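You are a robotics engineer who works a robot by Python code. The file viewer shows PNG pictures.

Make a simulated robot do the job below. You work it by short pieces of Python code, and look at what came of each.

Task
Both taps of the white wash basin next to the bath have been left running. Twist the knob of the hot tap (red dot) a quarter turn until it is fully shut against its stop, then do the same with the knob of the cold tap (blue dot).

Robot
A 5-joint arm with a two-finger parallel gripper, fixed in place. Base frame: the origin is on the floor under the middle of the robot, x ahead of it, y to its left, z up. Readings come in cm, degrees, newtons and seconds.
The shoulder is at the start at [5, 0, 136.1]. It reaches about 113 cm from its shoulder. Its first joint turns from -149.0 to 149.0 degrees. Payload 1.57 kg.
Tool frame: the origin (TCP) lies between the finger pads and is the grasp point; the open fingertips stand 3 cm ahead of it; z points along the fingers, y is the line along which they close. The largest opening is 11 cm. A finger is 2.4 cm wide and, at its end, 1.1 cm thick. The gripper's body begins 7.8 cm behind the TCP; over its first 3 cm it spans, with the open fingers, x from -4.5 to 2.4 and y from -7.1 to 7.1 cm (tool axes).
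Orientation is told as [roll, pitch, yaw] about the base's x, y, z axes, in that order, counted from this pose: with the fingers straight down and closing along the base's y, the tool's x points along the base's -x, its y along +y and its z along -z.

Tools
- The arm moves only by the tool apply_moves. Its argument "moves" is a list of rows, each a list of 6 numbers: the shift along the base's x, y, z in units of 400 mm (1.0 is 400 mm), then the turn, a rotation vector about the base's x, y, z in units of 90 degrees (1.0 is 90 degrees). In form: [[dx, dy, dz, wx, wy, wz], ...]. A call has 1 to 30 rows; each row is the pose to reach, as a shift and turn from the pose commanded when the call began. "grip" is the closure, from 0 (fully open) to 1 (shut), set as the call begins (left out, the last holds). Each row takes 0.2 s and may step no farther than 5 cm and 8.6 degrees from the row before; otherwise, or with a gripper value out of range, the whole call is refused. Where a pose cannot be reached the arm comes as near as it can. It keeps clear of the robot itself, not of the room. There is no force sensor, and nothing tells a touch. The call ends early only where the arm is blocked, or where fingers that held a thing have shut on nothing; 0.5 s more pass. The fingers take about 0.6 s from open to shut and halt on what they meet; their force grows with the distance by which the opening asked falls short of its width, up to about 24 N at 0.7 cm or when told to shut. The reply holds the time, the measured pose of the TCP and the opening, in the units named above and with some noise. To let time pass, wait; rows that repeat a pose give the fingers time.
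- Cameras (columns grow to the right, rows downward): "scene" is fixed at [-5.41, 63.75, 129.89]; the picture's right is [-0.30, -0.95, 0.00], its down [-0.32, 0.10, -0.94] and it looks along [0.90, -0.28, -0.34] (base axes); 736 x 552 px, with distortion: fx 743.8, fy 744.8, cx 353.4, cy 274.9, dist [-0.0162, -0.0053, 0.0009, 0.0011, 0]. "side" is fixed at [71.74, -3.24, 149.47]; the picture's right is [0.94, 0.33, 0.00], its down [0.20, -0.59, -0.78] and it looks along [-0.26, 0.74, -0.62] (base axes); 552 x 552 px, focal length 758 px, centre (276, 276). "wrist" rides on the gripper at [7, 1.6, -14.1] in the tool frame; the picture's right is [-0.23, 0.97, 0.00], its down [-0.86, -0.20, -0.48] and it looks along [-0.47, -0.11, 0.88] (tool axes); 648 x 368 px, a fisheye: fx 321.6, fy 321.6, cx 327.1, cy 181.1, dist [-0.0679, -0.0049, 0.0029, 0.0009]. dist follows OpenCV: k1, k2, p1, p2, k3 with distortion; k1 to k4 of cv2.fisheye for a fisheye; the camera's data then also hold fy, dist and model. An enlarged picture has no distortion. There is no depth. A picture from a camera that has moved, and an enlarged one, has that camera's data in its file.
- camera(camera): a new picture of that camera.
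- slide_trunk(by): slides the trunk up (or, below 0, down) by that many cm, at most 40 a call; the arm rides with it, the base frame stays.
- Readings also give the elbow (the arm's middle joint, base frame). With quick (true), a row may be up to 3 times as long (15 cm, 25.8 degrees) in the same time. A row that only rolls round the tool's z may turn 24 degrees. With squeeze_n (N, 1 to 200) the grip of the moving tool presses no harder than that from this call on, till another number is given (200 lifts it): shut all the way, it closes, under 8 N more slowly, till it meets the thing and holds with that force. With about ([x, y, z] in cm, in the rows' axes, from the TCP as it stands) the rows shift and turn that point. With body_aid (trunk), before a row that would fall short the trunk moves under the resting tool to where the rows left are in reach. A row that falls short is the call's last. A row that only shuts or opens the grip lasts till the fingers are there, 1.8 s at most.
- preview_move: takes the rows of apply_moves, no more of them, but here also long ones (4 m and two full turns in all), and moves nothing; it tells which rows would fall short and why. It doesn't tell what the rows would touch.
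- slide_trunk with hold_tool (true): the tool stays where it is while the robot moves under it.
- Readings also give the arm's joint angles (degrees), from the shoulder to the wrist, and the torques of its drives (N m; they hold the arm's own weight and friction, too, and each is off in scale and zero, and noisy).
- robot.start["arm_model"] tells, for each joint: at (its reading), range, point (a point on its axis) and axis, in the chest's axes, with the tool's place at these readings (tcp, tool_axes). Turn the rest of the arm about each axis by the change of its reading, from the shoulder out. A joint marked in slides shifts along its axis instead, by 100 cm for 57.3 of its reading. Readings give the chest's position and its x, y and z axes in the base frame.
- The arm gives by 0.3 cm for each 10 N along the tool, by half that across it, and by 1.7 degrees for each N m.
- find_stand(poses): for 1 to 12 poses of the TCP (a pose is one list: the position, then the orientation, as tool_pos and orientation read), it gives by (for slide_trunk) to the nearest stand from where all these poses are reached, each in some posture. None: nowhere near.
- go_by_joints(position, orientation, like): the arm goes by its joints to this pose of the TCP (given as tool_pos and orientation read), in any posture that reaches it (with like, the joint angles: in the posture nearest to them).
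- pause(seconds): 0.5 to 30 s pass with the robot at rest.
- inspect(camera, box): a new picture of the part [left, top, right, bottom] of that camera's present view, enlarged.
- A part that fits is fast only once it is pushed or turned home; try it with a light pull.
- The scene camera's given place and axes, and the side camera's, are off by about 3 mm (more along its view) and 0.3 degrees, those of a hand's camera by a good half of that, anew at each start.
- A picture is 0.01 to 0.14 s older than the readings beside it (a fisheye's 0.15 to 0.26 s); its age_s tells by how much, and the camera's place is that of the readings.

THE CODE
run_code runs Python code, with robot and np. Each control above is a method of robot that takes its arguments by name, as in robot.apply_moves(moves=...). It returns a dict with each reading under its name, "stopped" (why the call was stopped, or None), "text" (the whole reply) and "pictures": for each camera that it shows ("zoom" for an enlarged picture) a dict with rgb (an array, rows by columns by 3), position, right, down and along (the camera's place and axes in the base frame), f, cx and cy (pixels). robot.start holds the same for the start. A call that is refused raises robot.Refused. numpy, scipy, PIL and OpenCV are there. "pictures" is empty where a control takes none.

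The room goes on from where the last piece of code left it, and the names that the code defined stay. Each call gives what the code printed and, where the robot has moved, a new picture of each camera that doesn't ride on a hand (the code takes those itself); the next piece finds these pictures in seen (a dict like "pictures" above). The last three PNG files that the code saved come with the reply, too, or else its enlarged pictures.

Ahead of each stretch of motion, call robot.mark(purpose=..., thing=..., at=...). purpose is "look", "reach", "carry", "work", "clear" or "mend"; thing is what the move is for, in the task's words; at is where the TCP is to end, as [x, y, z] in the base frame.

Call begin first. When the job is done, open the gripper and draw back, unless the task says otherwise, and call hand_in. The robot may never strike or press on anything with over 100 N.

Request:
begin()

```text
The code runs in /workdir/runs/start0.
clock: 0.0
tool_pos: [45.34, 37.7, 112.31]
orientation: [0.1, -0.1, 0.0]
opening: 11.01
joint angles: [-43.0, 0.0, 0.0, 1.8, 0.0, -90.0, 43.0]
joint torques: [-0.14, -0.01, -0.04, -0.06, 0.04, -0.01, 0.0]
elbow: [37.94, 30.71, 135.95]
trunk travel left (down, up): [-85.6, 11.4]
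chest position: [0.0, 0.05, 136.23]
chest axes: [[1.0, 0.0, 0.0], [0.0, 1.0, 0.0], [0.0, 0.0, 1.0]]
at 0 s; pictures: scene, side
```

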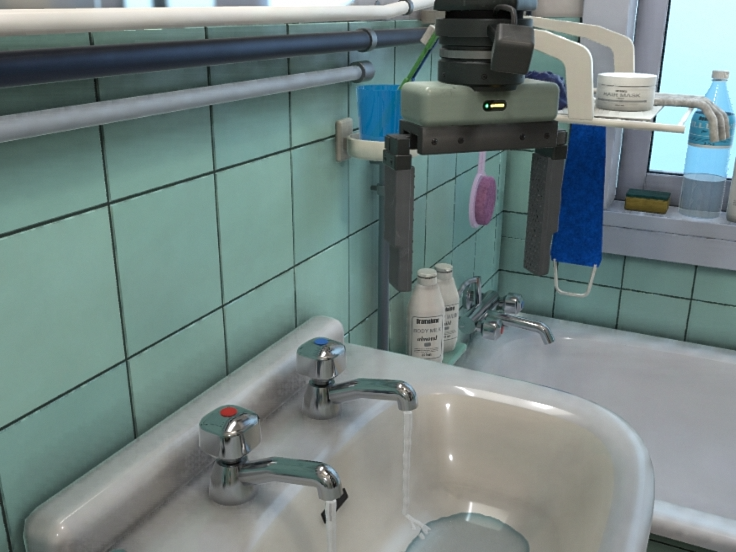

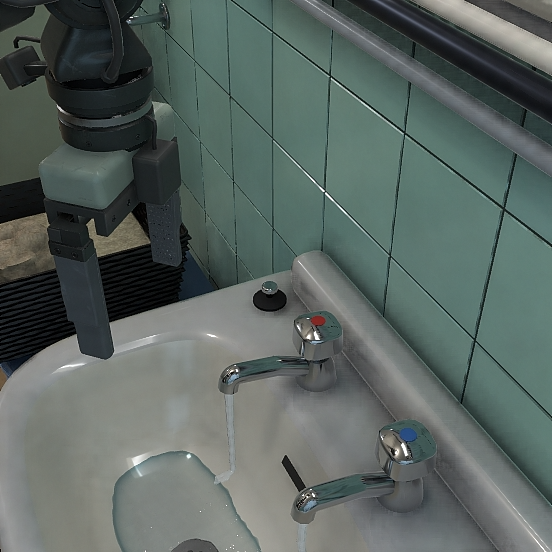

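```python
import json
s=robot.start
for k,v in s.items():
    if k!='pictures': print(k, v)
for k,v in s['pictures'].items():
    print(k,{a:b for a,b in v.items() if a!='rgb'})
r1=robot.inspect(camera='scene',box=[170,380,290,500])
r2=robot.inspect(camera='side',box=[272,295,364,387])
r3=robot.camera(camera='wrist')
from PIL import Image
Image.fromarray(r1['pictures']['zoom']['rgb']).save('a.png')
Image.fromarray(r2['pictures']['zoom']['rgb']).save('b.png')
Image.fromarray(r3['pictures']['wrist']['rgb']).save('c.png')
for r in (r1,r2,r3):
  for k,v in r['pictures'].items():
    print(k,v['rgb'].shape,{a:b for a,b in v.items() if a!='rgb'})
```

```text
stopped None
text clock: 0.0
tool_pos: [45.34, 37.7, 112.31]
orientation: [0.1, -0.1, 0.0]
opening: 11.01
joint angles: [-43.0, 0.0, 0.0, 1.8, 0.0, -90.0, 43.0]
joint torques: [-0.14, -0.01, -0.04, -0.06, 0.04, -0.01, 0.0]
elbow: [37.94, 30.71, 135.95]
trunk travel left (down, up): [-85.6, 11.4]
chest position: [0.0, 0.05, 136.23]
chest axes: [[1.0, 0.0, 0.0], [0.0, 1.0, 0.0], [0.0, 0.0, 1.0]]
clock 0.0
tool_pos [45.34, 37.7, 112.31]
orientation [0.1, -0.1, 0.0]
opening 11.01
joint angles [-43.0, 0.0, 0.0, 1.8, 0.0, -90.0, 43.0]
joint torques [-0.14, -0.01, -0.04, -0.06, 0.04, -0.01, 0.0]
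elbow [37.94, 30.71, 135.95]
trunk travel left (down, up) [-85.6, 11.4]
chest position [0.0, 0.05, 136.23]
chest axes [[1.0, 0.0, 0.0], [0.0, 1.0, 0.0], [0.0, 0.0, 1.0]]
arm_model {'at': [-42.98, 0.01, 0.0, 1.84, 0.0, -90.0, 42.97], 'range': [[-147.0, 147.0], [0.0, 0.0], [0.0, 0.0], [0.0, 22.0], [-164.0, 164.0], [-115.0, 115.0], [-172.0, 172.0]], 'point': [[5.0, -0.01, -10.98], [5.0, -0.01, 0.02], [34.27, 27.26, 0.02], [38.08, 30.81, 0.02], [38.08, 30.81, 0.02], [45.39, 37.63, 0.02], [45.39, 37.63, -6.48]], 'axis': [[0.0, 0.0, -1.0], [0.0, 0.0, 0.0], [0.0, 0.0, 0.0], [0.7317, 0.6817, 0.0], [0.7317, 0.6817, 0.0], [0.6817, -0.7317, 0.0001], [0.0001, 0.0, -1.0]], 'slides': [False, False, False, True, False, False, False], 'tcp': [45.4, 37.63, -23.78], 'tool_axes': [[-1.0, 0.0, -0.0001], [0.0, 1.0, 0.0], [0.0001, 0.0, -1.0]]}
scene {'position': array([ -5.41,  63.75, 129.89]), 'right': array([-0.3009, -0.9536,  0.    ]), 'down': array([-0.3227,  0.1018, -0.941 ]), 'along': array([ 0.8974, -0.2832, -0.3384]), 'f': 743.8, 'cx': 353.4, 'cy': 274.9, 'fy': 744.8, 'dist': array([-0.0162, -0.0053,  0.0009,  0.0011,  0.    ]), 'model': 'radial', 'age_s': 0.086}
wrist {'position': array([ 38.38,  39.27, 126.32]), 'right': array([0.2261, 0.9741, 0.0012]), 'down': array([ 0.8555, -0.1992,  0.478 ]), 'along': array([ 0.4658, -0.107 , -0.8783]), 'f': 321.6, 'cx': 327.1, 'cy': 181.1, 'fy': 321.6, 'dist': array([-0.0679, -0.0049,  0.0029,  0.0009]), 'model': 'fisheye', 'age_s': 0.204}
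side {'position': array([ 71.74,  -3.24, 149.47]), 'right': array([0.9447, 0.3278, 0.    ]), 'down': array([ 0.2043, -0.5888, -0.782 ]), 'along': array([-0.2564,  0.7388, -0.6232]), 'f': 758.3, 'cx': 276.0, 'cy': 276.0, 'age_s': 0.096}
zoom (550, 736, 3) {'position': array([ -5.41,  63.75, 129.89]), 'right': array([-0.3009, -0.9536,  0.    ]), 'down': array([-0.3227,  0.1018, -0.941 ]), 'along': array([ 0.8974, -0.2832, -0.3384]), 'f': 3404.6, 'cx': 934.1, 'cy': -480.7, 'age_s': 0.099}
zoom (552, 552, 3) {'position': array([ 71.74,  -3.24, 149.47]), 'right': array([0.9447, 0.3278, 0.    ]), 'down': array([ 0.2043, -0.5888, -0.782 ]), 'along': array([-0.2564,  0.7388, -0.6232]), 'f': 4549.8, 'cx': 24.0, 'cy': -114.0, 'age_s': 0.039}
wrist (368, 648, 3) {'position': array([ 38.38,  39.27, 126.32]), 'right': array([0.2261, 0.9741, 0.0012]), 'down': array([ 0.8555, -0.1992,  0.478 ]), 'along': array([ 0.4659, -0.107 , -0.8783]), 'f': 321.6, 'cx': 327.1, 'cy': 181.1, 'fy': 321.6, 'dist': array([-0.0679, -0.0049,  0.0029,  0.0009]), 'model': 'fisheye', 'age_s': 0.2}
at 4 s; pictures: a.png, b.png, c.png
```

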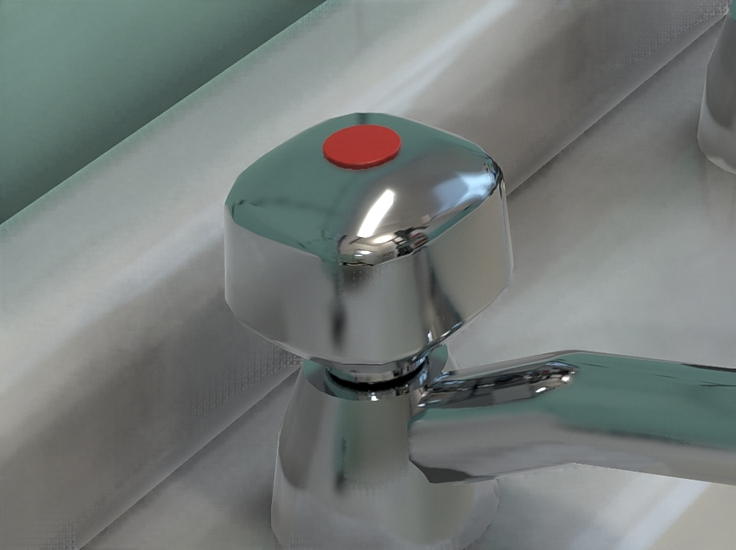

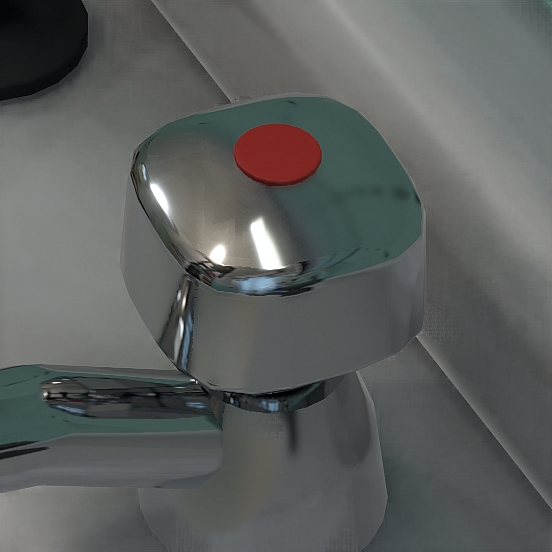

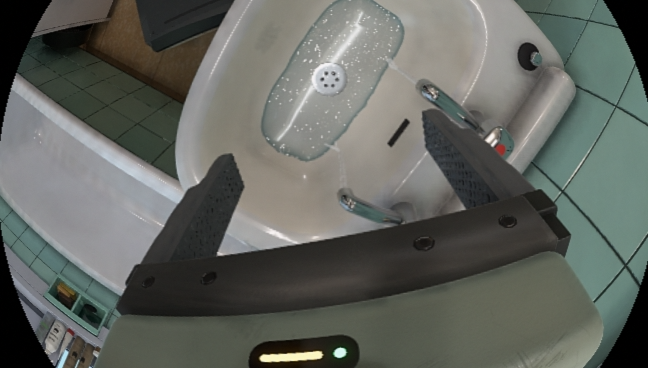

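```python
import cv2
H1=r1['pictures']['zoom'];H2=r2['pictures']['zoom'];W0=r3['pictures']['wrist']
C1=robot.inspect(camera='scene',box=[262,320,382,410])['pictures']['zoom']
C2=robot.inspect(camera='side',box=[360,405,452,497])['pictures']['zoom']
Image.fromarray(C1['rgb']).save('a.png');Image.fromarray(C2['rgb']).save('b.png')
def ray(p,uv):
    K=np.array([[p['f'],0,p['cx']],[0,p.get('fy',p['f']),p['cy']],[0,0,1]])
    pt=np.array(uv,float).reshape(1,1,2)
    if p.get('model')=='fisheye': x,y=cv2.fisheye.undistortPoints(pt,K,np.array(p['dist']))[0,0]
    elif 'dist' in p: x,y=cv2.undistortPoints(pt,K,np.array(p['dist']))[0,0]
    else: x,y=(uv[0]-p['cx'])/p['f'],(uv[1]-p['cy'])/p['f']
    d=x*p['right']+y*p['down']+p['along']
    return np.array(p['position']),d/np.linalg.norm(d)
def proj(p,X):
    X=np.atleast_2d(X).astype(float)
    R=np.array([p['right'],p['down'],p['along']])
    c=(X-p['position'])@R.T
    K=np.array([[p['f'],0,p['cx']],[0,p.get('fy',p['f']),p['cy']],[0,0,1]])
    if p.get('model')=='fisheye': return cv2.fisheye.projectPoints(c.reshape(-1,1,3),np.zeros(3),np.zeros(3),K,np.array(p['dist']))[0].reshape(-1,2)
    return cv2.projectPoints(c,np.zeros(3),np.zeros(3),K,np.array(p.get('dist',np.zeros(5))))[0].reshape(-1,2)
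def tri(*obs):
    A=np.zeros((3,3));b=np.zeros(3);rs=[ray(p,uv) for p,uv in obs]
    for o,d in rs:
        M=np.eye(3)-np.outer(d,d);A+=M;b+=M@o
    X=np.linalg.solve(A,b)
    return X,[round(float(np.linalg.norm(np.cross(X-o,d))),2) for o,d in rs]
def onz(p,uv,z):
    o,d=ray(p,uv);return o+d*(z-o[2])/d[2]
def dot(p,col):
    a=p['rgb'].astype(int)
    m=(a[...,0]>a[...,1]*1.8)&(a[...,0]>a[...,2]*1.8)&(a[...,0]>80) if col=='r' else (a[...,2]>a[...,0]*1.9)&(a[...,2]>a[...,1]*1.3)&(a[...,2]>70)
    n,l,st,c=cv2.connectedComponentsWithStats(m.astype('uint8'))
    i=1+np.argmax(st[1:,4]);print(st[i],c[i]);return c[i]
hot,e=tri((H1,dot(H1,'r')),(H2,dot(H2,'r')));print(hot,e)
print(tri((H1,dot(H1,'r')),(H2,dot(H2,'r')),(W0,(500,149))))
cold,e=tri((C1,dot(C1,'b')),(C2,dot(C2,'b')));print(cold,e)
print(np.degrees(np.arctan2(*(cold-hot)[[1,0]])))
```

```text
[ 323  125   78   44 2615] [361.7124283  146.07456979]
[ 234  124   87   59 4037] [277.15779044 152.96086203]
[55.99031801 56.43820926 94.40006964] [0.16, 0.16]
[ 323  125   78   44 2615] [361.7124283  146.07456979]
[ 234  124   87   59 4037] [277.15779044 152.96086203]
(array([55.84284858, 56.61590633, 94.41961697]), [0.18, 0.28, 0.28])
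[ 320  112   86   43 2871] [362.1727621  132.89376524]
[ 238  137  104   86 6868] [289.49170064 178.87143273]
[68.39888602 44.12089792 94.3295872 ] [0.2, 0.2]
-44.78853744555359
at 8 s; pictures: a.png, b.png
```

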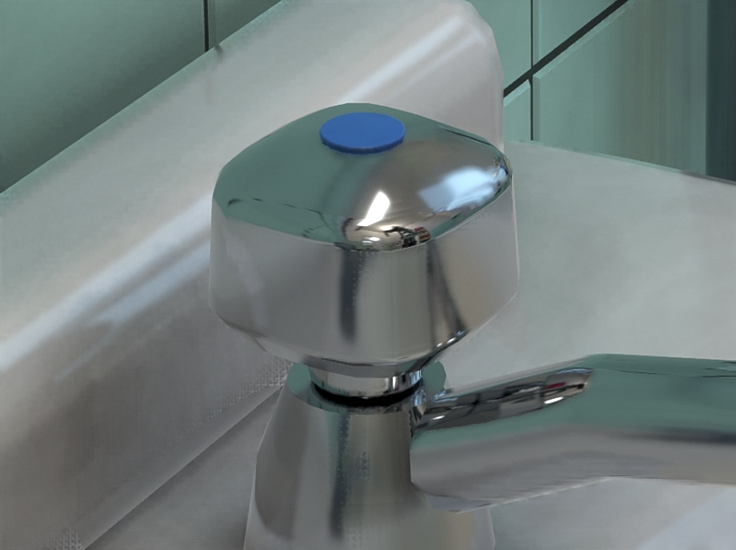

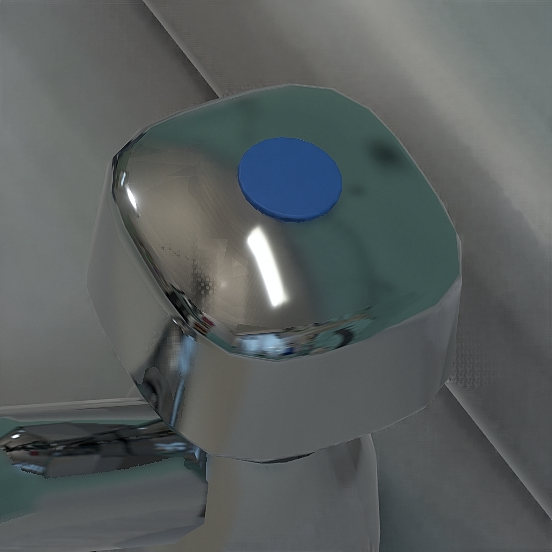

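```python
from scipy.optimize import least_squares
S0=robot.start['pictures']['scene'];D0=robot.start['pictures']['side']
def ortho(p,c,z,half=4,n=400):
    g=np.linspace(-half,half,n);xx,yy=np.meshgrid(g,-g)
    X=np.stack([c[0]+xx,c[1]+yy,np.full_like(xx,z)],-1).reshape(-1,3)
    uv=proj(p,X).reshape(n,n,2).astype('float32')
    return cv2.remap(p['rgb'],uv[...,0],uv[...,1],cv2.INTER_LINEAR)
im=np.vstack([np.hstack([ortho(H1,hot,93.3),ortho(H2,hot,93.3)]),np.hstack([ortho(C1,cold,93.3),ortho(C2,cold,93.3)])])
Image.fromarray(im).save('a.png')
outl={'C2':(C2,cold,[(113,157),(146,128),(217,98),(290,84),(333,90),(371,109),(420,167),(458,235),(460,275),(440,303),(385,333),(318,357),(270,361),(222,350),(185,322),(146,267),(114,200)]),
'H2':(H2,hot,[(134,150),(166,124),(232,102),(295,94),(330,97),(362,115),(398,160),(424,210),(421,241),(392,260),(330,280),(270,296),(222,291),(187,272),(155,225),(132,178)])}
for k,(p,c,pts) in outl.items():
  for z in (93.6,93.3,93.0):
    P=np.array([onz(p,q,z)[:2] for q in pts])
    def f(v):
        q=P-v[:2];a=v[2];u=q@[np.cos(a),np.sin(a)];w=q@[-np.sin(a),np.cos(a)]
        return (abs(u)**v[4]+abs(w)**v[4])**(1/v[4])-v[3]
    r=least_squares(f,[c[0],c[1],0.7,2.3,3]);print(k,z,r.x[:2],np.degrees(r.x[2]),r.x[3:],np.abs(r.fun).max())
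Image.fromarray(cv2.resize(S0['rgb'],None,fx=2,fy=2,interpolation=cv2.INTER_CUBIC)).save('b.png')
Image.fromarray(cv2.resize(D0['rgb'],None,fx=2,fy=2,interpolation=cv2.INTER_CUBIC)).save('c.png')
```

```text
C2 93.6 [68.35695344 43.72931865] 40.80217541048833 [2.47496811 3.047029  ] 0.05976555454717758
C2 93.3 [68.3387878 43.9815255] 40.802176341820946 [2.48825776 3.04702865] 0.06008647745647755
C2 93.0 [68.32062216 44.2337323 ] 40.8021780476732 [2.50154734 3.0470289 ] 0.06040742833388757
H2 93.6 [56.01337426 56.08381762] 40.36231734104373 [2.46539932 3.277605  ] 0.09300946394151355
H2 93.3 [55.92892847 56.40236326] 40.3623256388154 [2.47863753 3.27760527] 0.09350890059407435
H2 93.0 [55.84448263 56.72090891] 40.36231995202601 [2.49187578 3.27760501] 0.09400831012248645
at 8 s; pictures: a.png, b.png, c.png
```

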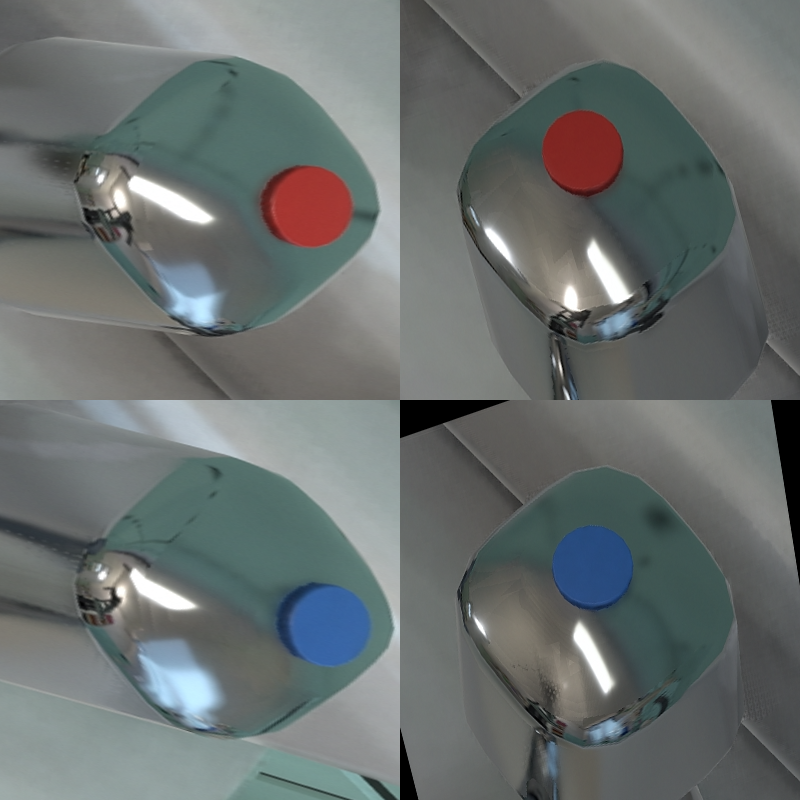

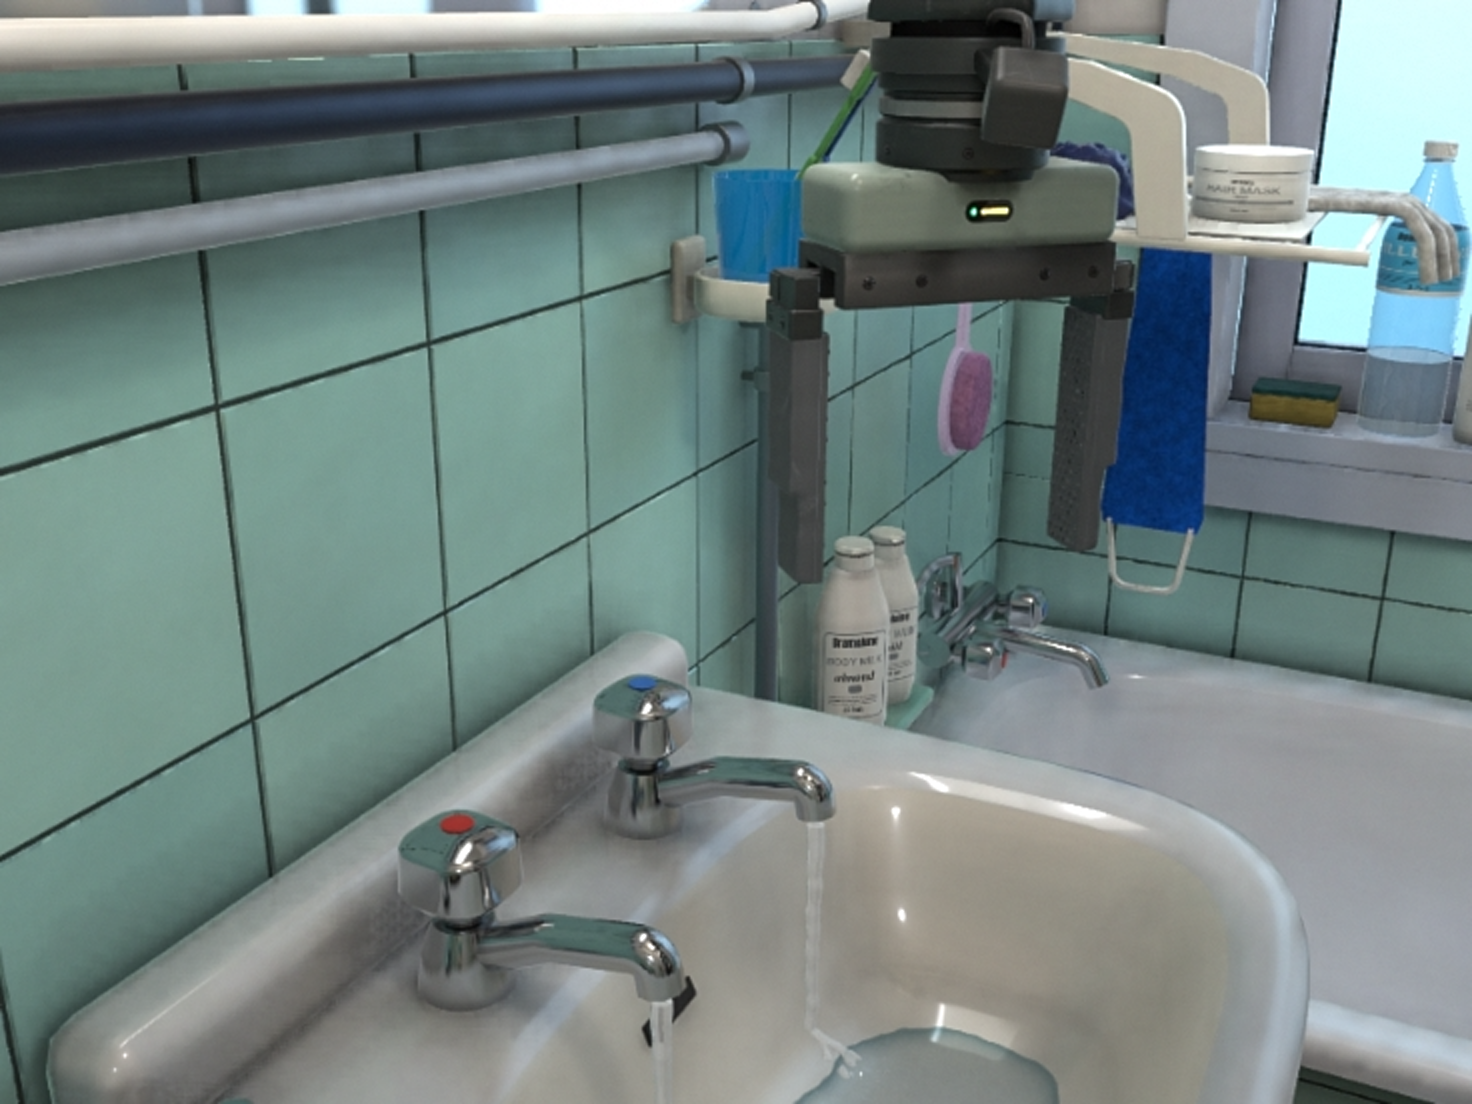

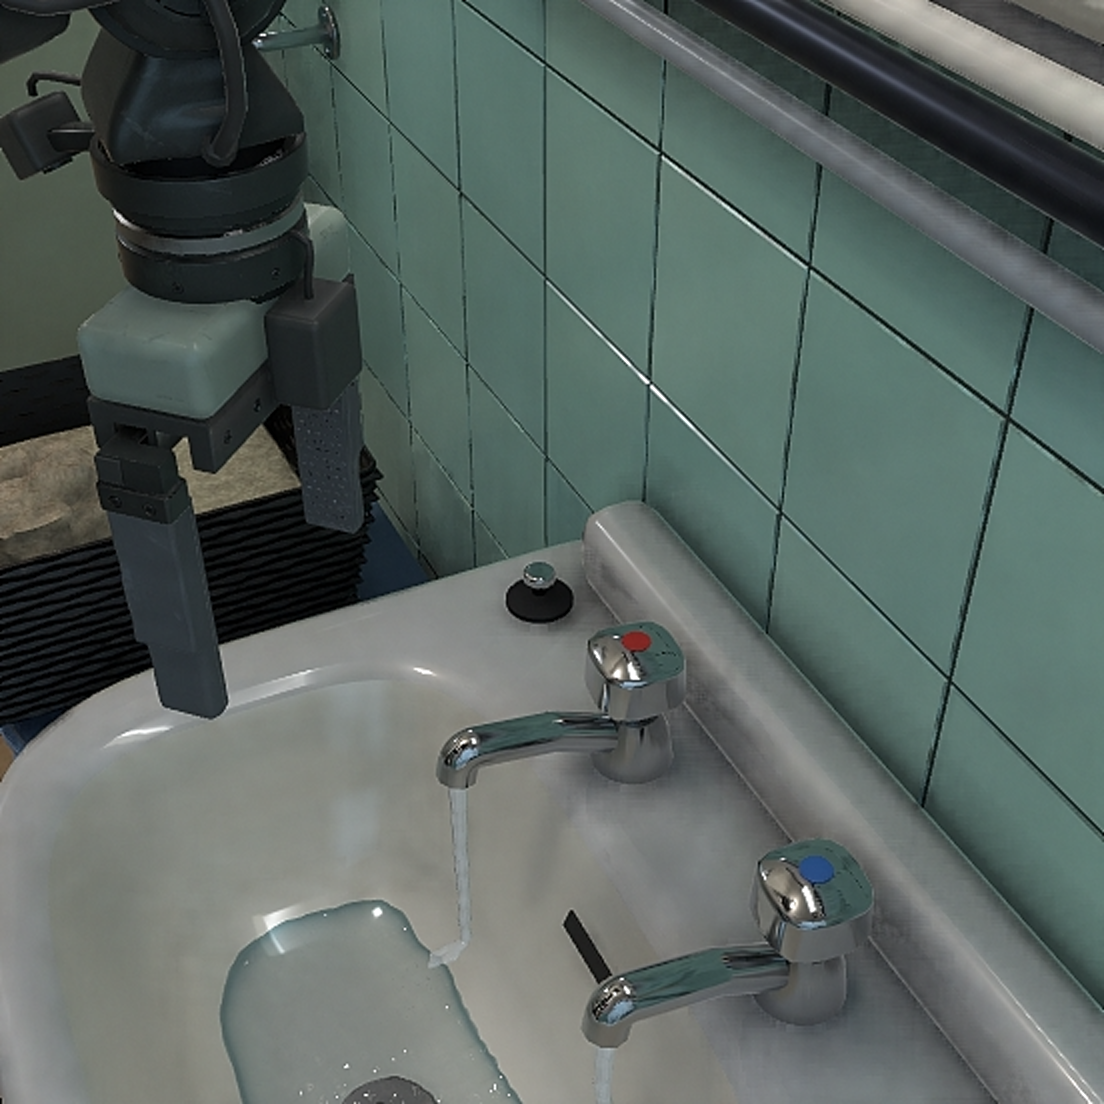

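```python
n=np.array([np.cos(np.radians(45.2)),np.sin(np.radians(45.2)),0]);t=np.array([n[1],-n[0],0])
def loc(X): return np.round([(X-hot)@t,(X-hot)@n,X[2]],2)
h=lambda q:(np.array(q)-0.5)/2
for a,b in [((253,719),(779,513)),((445,614),(949,677)),((217,407),(808,265)),((429,344),(1008,416)),((273,875),(767,632)),((455,750),(923,806)),((660,997),(458,785)),((815,820),(605,1043))]:
    X,e=tri((S0,h(a)),(D0,h(b)));print(X.round(2),loc(X),e)
def line2(a,b):
    o1,d1=ray(S0,h(a));o2,d2=ray(D0,h(b))
    A=np.array([[d1@n,-d2@n],[d1[2],-d2[2]]]);s=np.linalg.solve(A,[(o2-o1)@n,(o2-o1)[2]])
    return loc(o1+s[0]*d1),loc(o2+s[1]*d2),s
print('grey',line2((200,222),(830,140)))
print('dark',line2((200,122),(950,110)))
print('white',line2((200,38),(1000,65)))
print('spout top',line2((560,922),(540,717)))
# knob heights from scene: near corner
def onaxis(p,uv,c):
    o,d=ray(p,uv);s=((c[:2]-o[:2])@d[:2])/(d[:2]@d[:2]);return o+s*d
for uv in [(370,265),(370,364)]: print(onaxis(H1,uv,hot+[-2.8,0.3,0]))
for k,(p,c,pts) in {'C1':(C1,cold,[(213,200),(227,217),(280,236),(345,249),(392,249),(432,240),(478,214),(508,187),(511,168)]),'H1':(H1,hot,[(225,207),(237,226),(280,245),(335,263),(375,265),(422,250),(470,220),(500,187),(501,168)])}.items():
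  for z in (93.4,93.3,93.2):
    P=np.array([onz(p,q,z)[:2] for q in pts])
    def f(v):
        q=P-v[:2];a=v[2];u=q@[np.cos(a),np.sin(a)];w=q@[-np.sin(a),np.cos(a)]
        return (abs(u)**3.2+abs(w)**3.2)**(1/3.2)-v[3]
    r=least_squares(f,[c[0],c[1],0.7,2.3]);print(k,z,r.x[:2],np.degrees(r.x[2]),r.x[3:],np.abs(r.fun).max())
G1=robot.inspect(camera='scene',box=[360,100,600,300])['pictures']['zoom']
G2=robot.inspect(camera='side',box=[10,160,220,370])['pictures']['zoom']
tp=np.array([45.37,37.68,112.35])
for nm,p in (('a',G1),('b',G2)):
    im=p['rgb'].copy()
    for sy in(-1,1):
      for dy in (5.5,6.6):
        for dx in(-1.2,1.2):
            q=proj(p,tp+[dx,sy*dy,-3])[0];cv2.circle(im,tuple(int(round(x)) for x in q),2,(255,0,0),-1)
    Image.fromarray(im).save(nm+'.png')
```

```text
[61.56 65.06 98.43] [-2.12 10.05 98.43] [0.2, 0.2]
[72.31 54.53 98.41] [12.93 10.15 98.41] [0.08, 0.08]
[ 61.49  65.16 113.7 ] [ -2.24  10.07 113.7 ] [0.09, 0.09]
[ 72.33  54.49 113.67] [ 12.96  10.13 113.67] [0.05, 0.05]
[61.73 64.93 89.75] [-1.91 10.07 89.75] [0.25, 0.25]
[72.53 54.28 89.65] [13.26 10.13 89.65] [0.28, 0.28]
[48.49 48.72 88.36] [  0.12 -10.76  88.36] [0.28, 0.28]
[60.93 36.25 88.29] [ 17.73 -10.84  88.29] [0.41, 0.41]
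grey (array([ -4.65,   7.43, 122.21]), array([  1.79,   7.43, 122.21]), array([63.81570573, 69.89080563]))
dark (array([ -3.59,   7.93, 125.98]), array([  8.59,   7.93, 125.98]), array([64.56909229, 63.87286279]))
white (array([ -4.25,   6.79, 129.16]), array([ 12.11,   6.79, 129.16]), array([63.18140575, 59.57986463]))
spout top (array([-1.63, -6.45, 92.17]), array([ 0.99, -6.45, 92.17]), array([68.12131512, 81.405176  ]))
[53.20566745 56.86896238 93.47955197]
[53.21967964 56.99297569 91.22681471]
C1 93.4 [68.4879168  44.28687069] 42.56722762550475 [2.48437325] 0.06876806344708353
C1 93.3 [68.69043242 44.23353252] 42.56720375366908 [2.49118165] 0.06895653464480533
C1 93.2 [68.89294774 44.18019408] 42.56725882129445 [2.49798993] 0.06914495981584823
H1 93.4 [56.1192005  56.51688049] 41.24076513612908 [2.4740474] 0.03592954323395725
H1 93.3 [56.28781972 56.49705831] 41.24075803920778 [2.48082741] 0.03602804425906747
H1 93.2 [56.45643922 56.4772361 ] 41.240766471547744 [2.48760755] 0.03612646407415099
at 13 s; pictures: a.png, b.png
```

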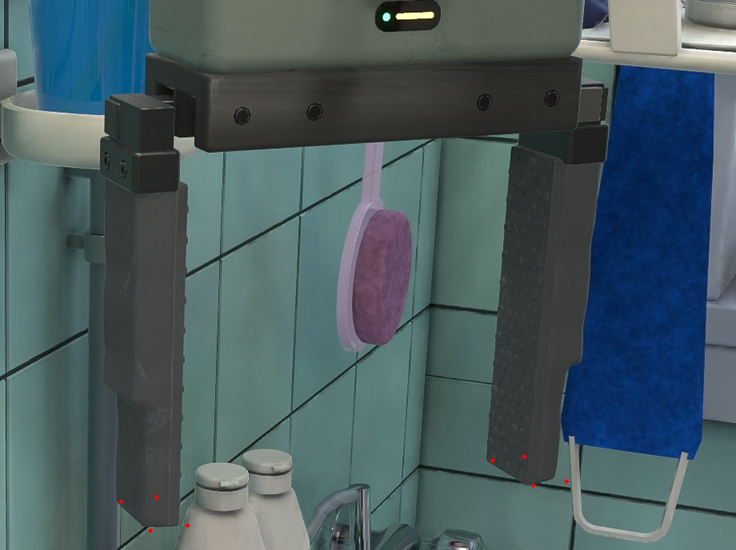

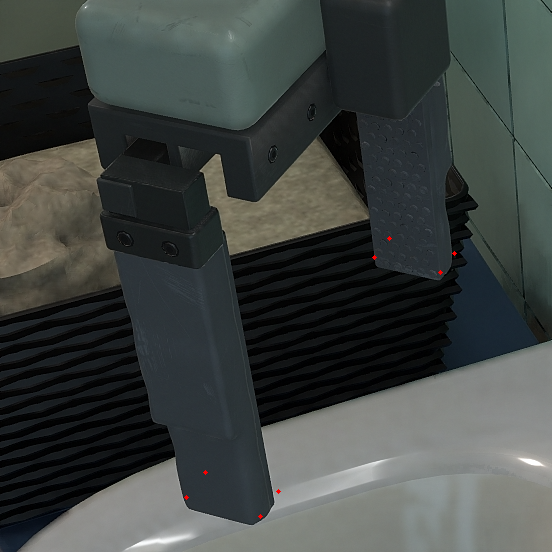

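```python
def ont(p,uv,tt):
    o,d=ray(p,uv);s=((hot-o)@t+tt)/(d@t);return loc(o+s*d)
for uv in [(430,375),(500,362),(570,350),(650,358),(735,368)]: print('scene',ont(H1,uv,0),ont(H1,uv,0.7))
for uv in [(190,372),(120,368),(45,366),(0,368)]: print('side',ont(H2,uv,0),ont(H2,uv,-0.8))
def corr(p,du,dv):
    q=dict(p);q['cx']=p['cx']-du*p['f'];q['cy']=p['cy']-dv*p['f'];return q
cs=(10/G1['f'],2/G1['f']);cd=(3/G2['f'],-6/G2['f'])
print(tri((corr(H1,*cs),dot(H1,'r')),(corr(H2,*cd),dot(H2,'r'))))
print(tri((corr(C1,*cs),dot(C1,'b')),(corr(C2,*cd),dot(C2,'b'))))
print(robot.find_stand(poses=[[56,56.4,94.5,0,0,41],[56,56.4,94.5,0,0,-52],[68.4,44.1,94.5,0,0,41],[68.4,44.1,94.5,0,0,-52],[62,50,99,0,0,0]])['text'])
d=(np.array([54,54.4,99.5])-tp)/40
print(robot.preview_move(moves=[list(d*k)+[0,0,41/90*k] for k in np.linspace(0.1,1,10)])['text'])
help(robot.apply_moves)
```

```text
scene [-0.   -1.23 89.46] [ 0.7  -0.7  88.88]
scene [-0.   -3.01 90.32] [ 0.7  -2.51 89.75]
scene [-0.   -4.74 91.13] [ 0.7  -4.26 90.57]
scene [ 0.   -6.63 91.52] [ 0.7  -6.18 90.97]
scene [ 0.   -8.58 91.89] [ 0.7  -8.16 91.34]
side [-0.   -1.77 89.44] [-0.8  -1.33 88.54]
side [ 0.   -3.25 90.19] [-0.8  -2.83 89.3 ]
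side [ 0.   -4.79 90.91] [-0.8  -4.39 90.03]
side [ 0.   -5.7  91.25] [-0.8  -5.32 90.38]
[ 323  125   78   44 2615] [361.7124283  146.07456979]
[ 234  124   87   59 4037] [277.15779044 152.96086203]
(array([55.96361123, 56.3184288 , 94.52511725]), [0.13, 0.13])
[ 320  112   86   43 2871] [362.1727621  132.89376524]
[ 238  137  104   86 6868] [289.49170064 178.87143273]
(array([68.32617579, 43.9626622 , 94.45132971]), [0.11, 0.11])
by: None
would fall short: row 1, 2, 3, 4, 5, 6, 7, 8, 9, 10 (row 1: the arm can't take that pose from this posture; short by 2.2 cm and 4.0 degrees; no clear posture reaches the last pose from here; with body_aid the robot looks for a place from which the rows are in reach)
Help on function call in module __main__:

call(**given)
at 17 s; pictures: scene, side
```

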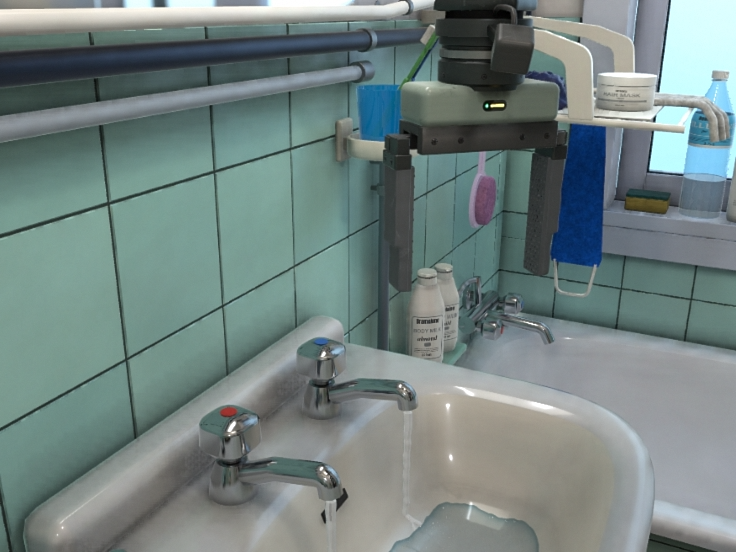

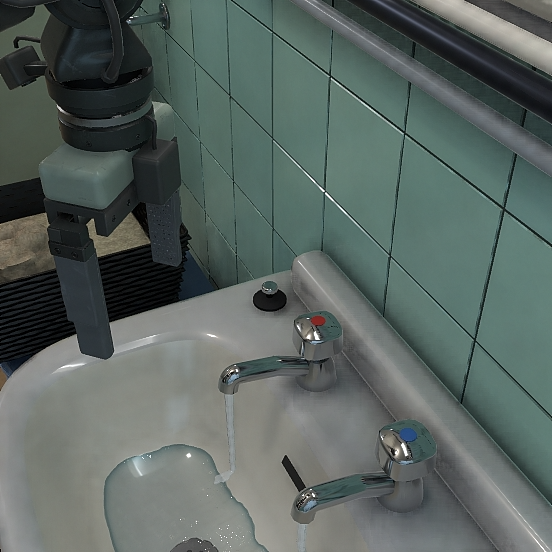

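```python
print(robot.find_stand(poses=[[56,56.4,94.5,0,0,41],[56,56.4,94.5,0,0,-52],[68.4,44.1,94.5,0,0,41],[68.4,44.1,94.5,0,0,-52]])['text'])
print(robot.find_stand(poses=[[56,56.4,94.5,0,0,41]])['text'])
d=(np.array([56,56.4,tp[2]])-tp)/40
print(robot.preview_move(moves=[list(d*k)+[0,0,41/90*k] for k in np.linspace(0.1,1,10)])['text'])
for dz in (-0.5,-1,-2,-3,-5,3):
    print(dz,robot.preview_move(moves=[[0,0,dz/40*k,0,0,0] for k in (0.25,0.5,0.75,1)])['text'])
print(robot.preview_move(moves=[[0,0,0,0,0,0.1]])['text'])
```

```text
by: None
by: None
every row is in reach
-0.5 would fall short: row 3, 4 (row 3: the arm can't take that pose from this posture; short by 0.4 cm and 0.0 degrees; no clear posture reaches the last pose from here; with body_aid the robot looks for a place from which the rows are in reach)
-1 would fall short: row 2, 3, 4 (row 2: the arm can't take that pose from this posture; short by 0.5 cm and 0.0 degrees; no clear posture reaches the last pose from here; with body_aid the robot looks for a place from which the rows are in reach)
-2 would fall short: row 1, 2, 3, 4 (row 1: the arm can't take that pose from this posture; short by 0.5 cm and 0.0 degrees; no clear posture reaches the last pose from here; with body_aid the robot looks for a place from which the rows are in reach)
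-3 would fall short: row 1, 2, 3, 4 (row 1: the arm can't take that pose from this posture; short by 0.7 cm and 0.0 degrees; no clear posture reaches the last pose from here; with body_aid the robot looks for a place from which the rows are in reach)
-5 would fall short: row 1, 2, 3, 4 (row 1: the arm can't take that pose from this posture; short by 1.2 cm and 0.0 degrees; the last pose is in reach with the trunk moved by -5.0 cm; with body_aid the robot looks for a place from which the rows are in reach)
3 would fall short: row 1, 2, 3, 4 (row 1: the arm can't take that pose from this posture; short by 0.8 cm and 0.0 degrees; no clear posture reaches the last pose from here; with body_aid the robot looks for a place from which the rows are in reach)
every row is in reach
at 22 s; pictures: scene, side
```

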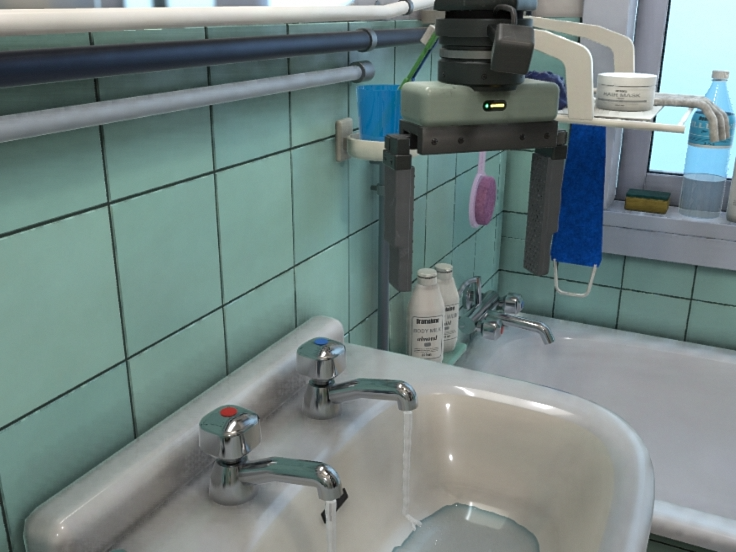

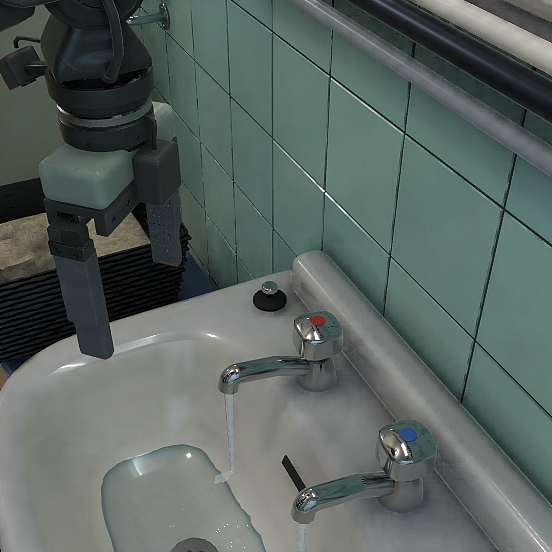

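```python
robot.mark(purpose='reach',thing='knob of the hot tap',at=[56.0,56.35,94.5])
r=robot.slide_trunk(by=-17.8);print(r['text'])
W1=robot.camera(camera='wrist')['pictures']['wrist']
Image.fromarray(cv2.resize(W1['rgb'],None,fx=2,fy=2,interpolation=cv2.INTER_CUBIC)).save('a.png')
```

```text
clock: 24.2
tool_pos: [45.36, 37.7, 94.5]
orientation: [0.1, -0.1, 0.0]
opening: 11.01
joint angles: [-43.0, 0.0, 0.0, 1.8, 0.0, -90.0, 43.0]
joint torques: [0.01, 0.05, -0.04, -0.31, 0.05, 0.01, -0.02]
elbow: [37.94, 31.02, 118.01]
trunk travel left (down, up): [-67.8, 29.2]
chest position: [0.05, 0.12, 118.37]
chest axes: [[1.0, 0.0, 0.0], [0.0, 1.0, 0.0], [0.0, 0.0, 1.0]]
at 24 s; pictures: scene, side, a.png
```

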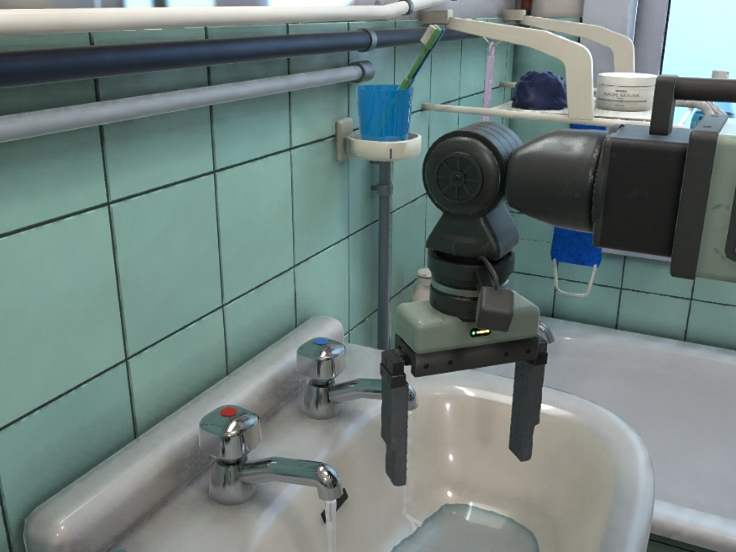

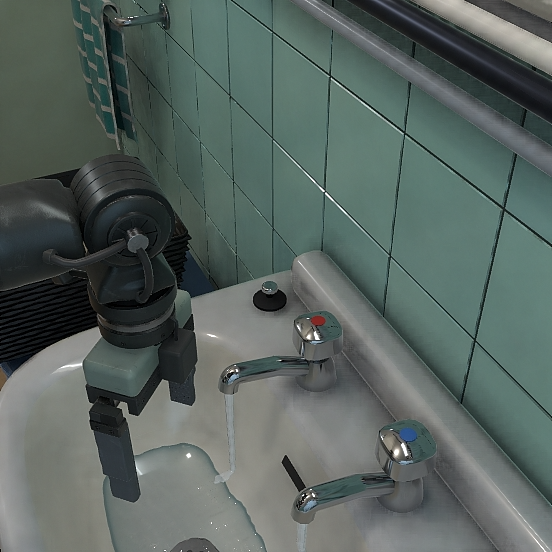

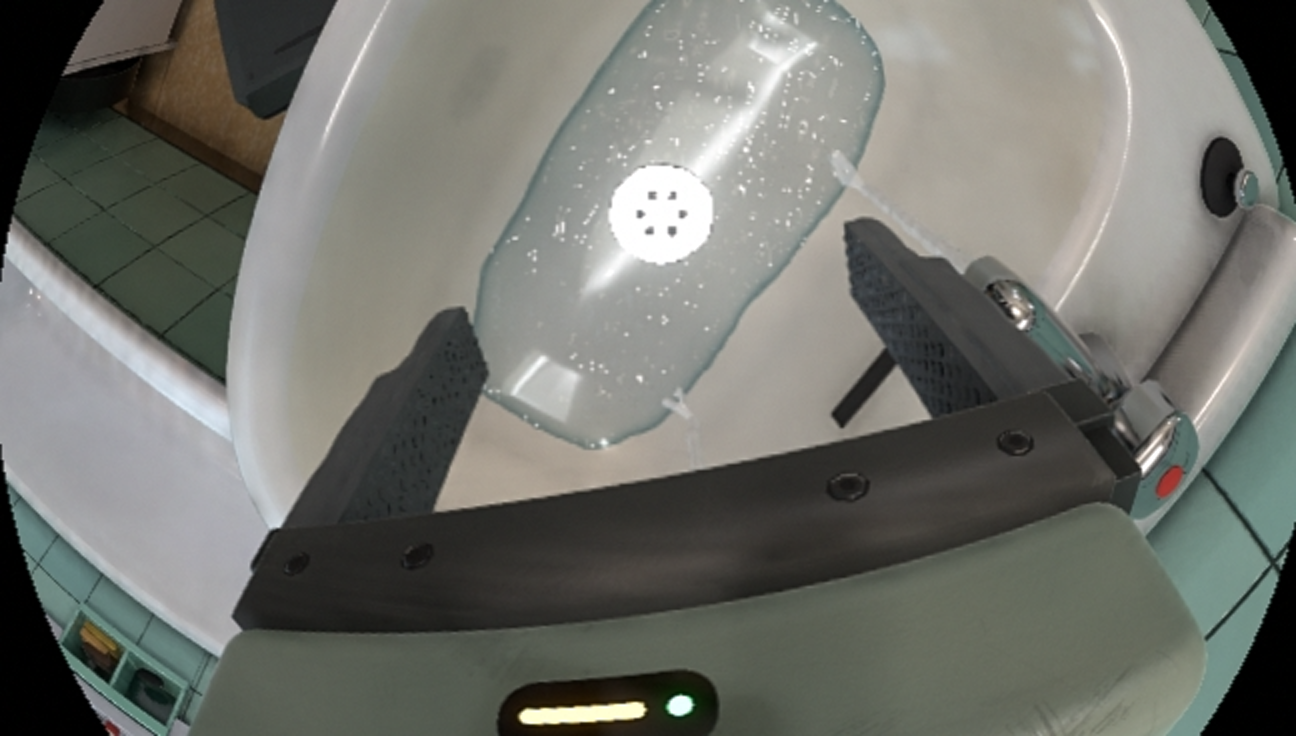

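```python
hotc=np.array([55.95,56.4]);coldc=np.array([68.33,44.05])
cur=np.array([45.36,37.69]);cyaw=0.0
sm=lambda s:(lambda u:u*u*(3-2*u))(np.clip(s,0,1))
def rows_for(P,Y):
    return [[float((p[0]-cur[0])/40),float((p[1]-cur[1])/40),0,0,0,float((y-cyaw)/90)] for p,y in zip(P,Y)]
def run(P,Y,**k):
    global cur,cyaw
    r=robot.apply_moves(moves=rows_for(P,Y),**k)
    cur=np.array(P[-1],float);cyaw=float(Y[-1])
    print(r['stopped'],r['clock'],r['tool_pos'],r['orientation'],r['opening'],r['joint angles'],r['joint torques'])
    return r
t0,n0=(cur-hotc)@t[:2],(cur-hotc)@n[:2]
N=12;ss=sm(np.arange(1,N+1)/N)
P=[];Y=[]
for i,s_ in enumerate(ss):
    q=(1-s_)**2*np.array([t0,n0])+2*s_*(1-s_)*np.array([0,-16.0])
    P.append(hotc+q[0]*t[:2]+q[1]*n[:2]);Y.append(41.3*sm((i+1)/8))
    a=np.radians(90+Y[-1]);c=np.array([np.cos(a),np.sin(a)])
    print(q.round(1),round(Y[-1],1),[np.round([(P[-1]+sg*5.2*c-hotc)@t[:2],(P[-1]+sg*5.2*c-hotc)@n[:2]],1) for sg in(1,-1)])
print(robot.preview_move(moves=rows_for(P,Y))['text'])
r=run(P,Y,grip=0.15)
def look(box1,box2):
    W=robot.camera(camera='wrist')['pictures']['wrist']
    A=robot.inspect(camera='scene',box=box1)['pictures']['zoom']
    B=robot.inspect(camera='side',box=box2)['pictures']['zoom']
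    Image.fromarray(cv2.resize(W['rgb'],None,fx=2,fy=2,interpolation=cv2.INTER_CUBIC)).save('a.png')
    Image.fromarray(A['rgb']).save('b.png');Image.fromarray(B['rgb']).save('c.png')
    return W,A,B
HB=([140,372,380,552],[205,270,385,450]);CB=([240,300,450,460],[280,362,470,552])
W2,A2,B2=look(*HB)
```

```text
[  5.4 -20.5] 1.8 [array([  1.7, -17. ]), array([  9.2, -24.1])]
[  4.9 -20. ] 6.5 [array([  0.8, -16.7]), array([  8.9, -23.2])]
[  4. -19.] 13.1 [array([ -0.4, -16.2]), array([  8.4, -21.7])]
[  3.1 -17.5] 20.6 [array([ -1.6, -15.4]), array([  7.8, -19.7])]
[  2.2 -15.6] 28.2 [array([ -2.8, -14.1]), array([  7.2, -17.1])]
[  1.4 -13.2] 34.8 [array([ -3.7, -12.3]), array([  6.5, -14.1])]
[  0.8 -10.4] 39.5 [array([-4.4, -9.9]), array([  6., -11.])]
[ 0.4 -7.5] 41.3 [array([-4.8, -7.2]), array([ 5.6, -7.9])]
[ 0.1 -4.7] 41.3 [array([-5. , -4.4]), array([ 5.3, -5.1])]
[ 0.  -2.3] 41.3 [array([-5.2, -2. ]), array([ 5.2, -2.7])]
[ 0.  -0.6] 41.3 [array([-5.2, -0.3]), array([ 5.2, -1. ])]
[ 0. -0.] 41.3 [array([-5.2,  0.4]), array([ 5.2, -0.4])]
every row is in reach
None 31.4 [56.02, 56.4, 94.57] [-0.1, -0.1, 41.2] 9.42 [-47.9, 0.0, 0.0, 13.7, 0.0, -89.9, 6.6] [0.37, -0.01, -0.02, -0.4, 0.02, 0.06, 0.02]
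at 32 s; pictures: scene, side, a.png, b.png, c.png
```

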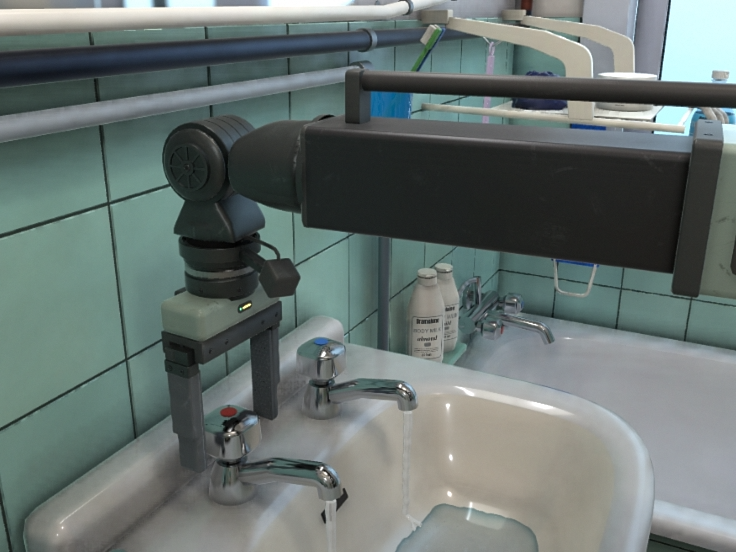

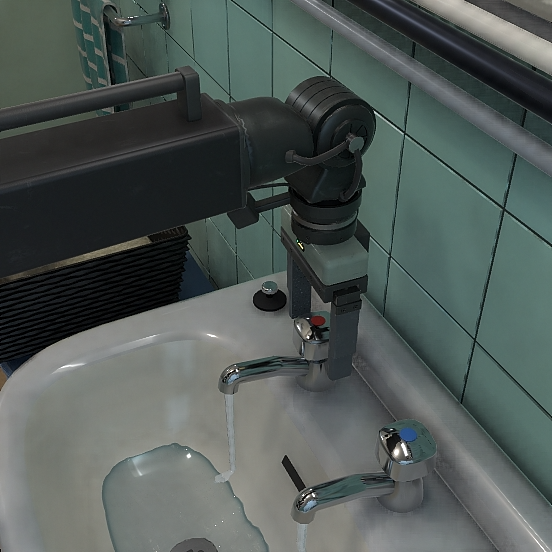

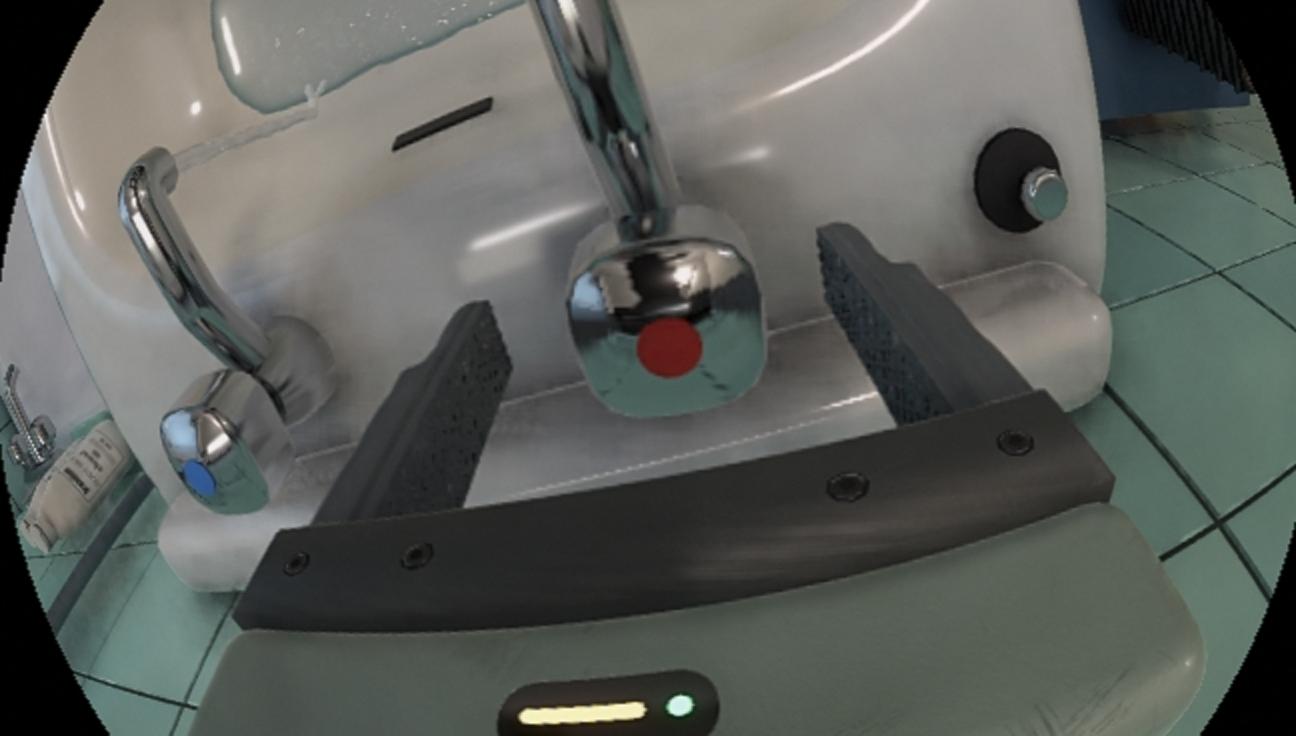

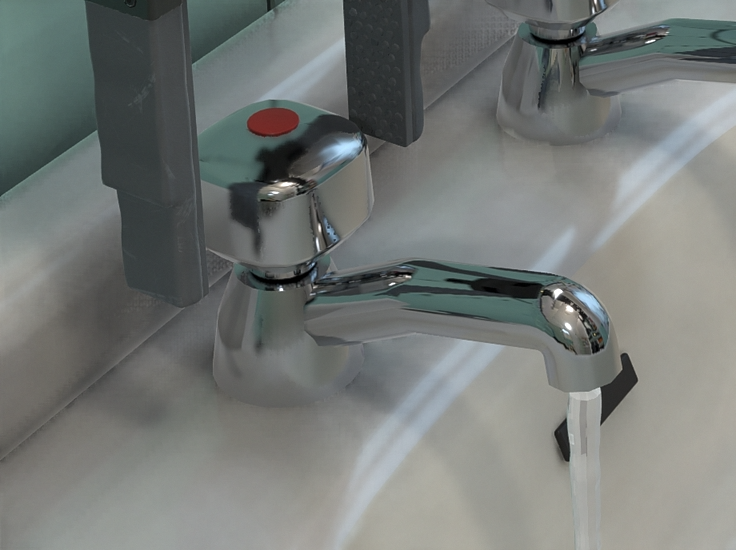

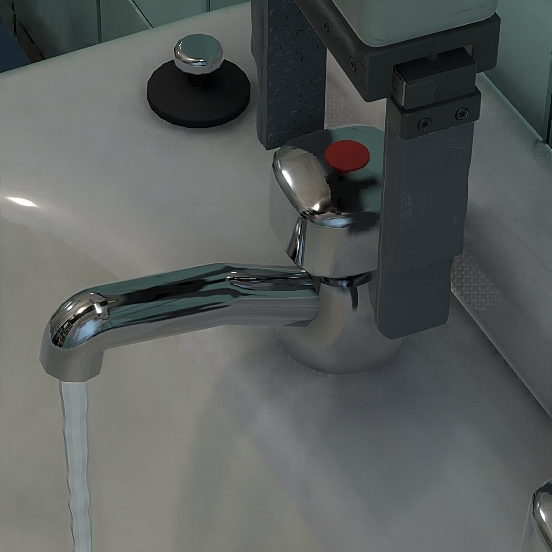

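```python
uv=dot(W2,'r')
for z in (94.3,94.45,94.6): print(onz(W2,uv,z))
print(tri((W2,uv),(W1,h((1169,482))),(W0,dot(W0,'r'))))
def overlay(p,r,nm,sc=1):
    im=cv2.resize(p['rgb'],None,fx=sc,fy=sc,interpolation=cv2.INTER_CUBIC)
    T=np.array(r['tool_pos']);a=np.radians(r['orientation'][2]);ex=np.array([np.cos(a),np.sin(a),0]);ey=np.array([-np.sin(a),np.cos(a),0]);o=r['opening']/2
    pts=[T]+[T+ex*dx+ey*sy*dy+[0,0,-3] for sy in(-1,1) for dy in(o,o+1.1) for dx in(-1.2,1.2)]
    for q in proj(p,np.array(pts)): cv2.circle(im,tuple(int(round((x+0.5)*sc-0.5)) for x in q),2,(255,255,0),-1)
    Image.fromarray(im).save(nm)
overlay(W2,r,'a.png',2);overlay(A2,r,'b.png');overlay(B2,r,'c.png')
```

```text
[319 160  32  28 685] [334.58248175 173.38978102]
[56.01559796 56.90568445 94.3       ]
[55.94908226 56.86537329 94.45      ]
[55.88256655 56.82506213 94.6       ]
[495 145  10  10  70] [500.17142857 148.92857143]
(array([55.66494704, 56.69543537, 94.88386622]), [0.09, 0.09, 0.16])
at 32 s; pictures: a.png, b.png, c.png
```

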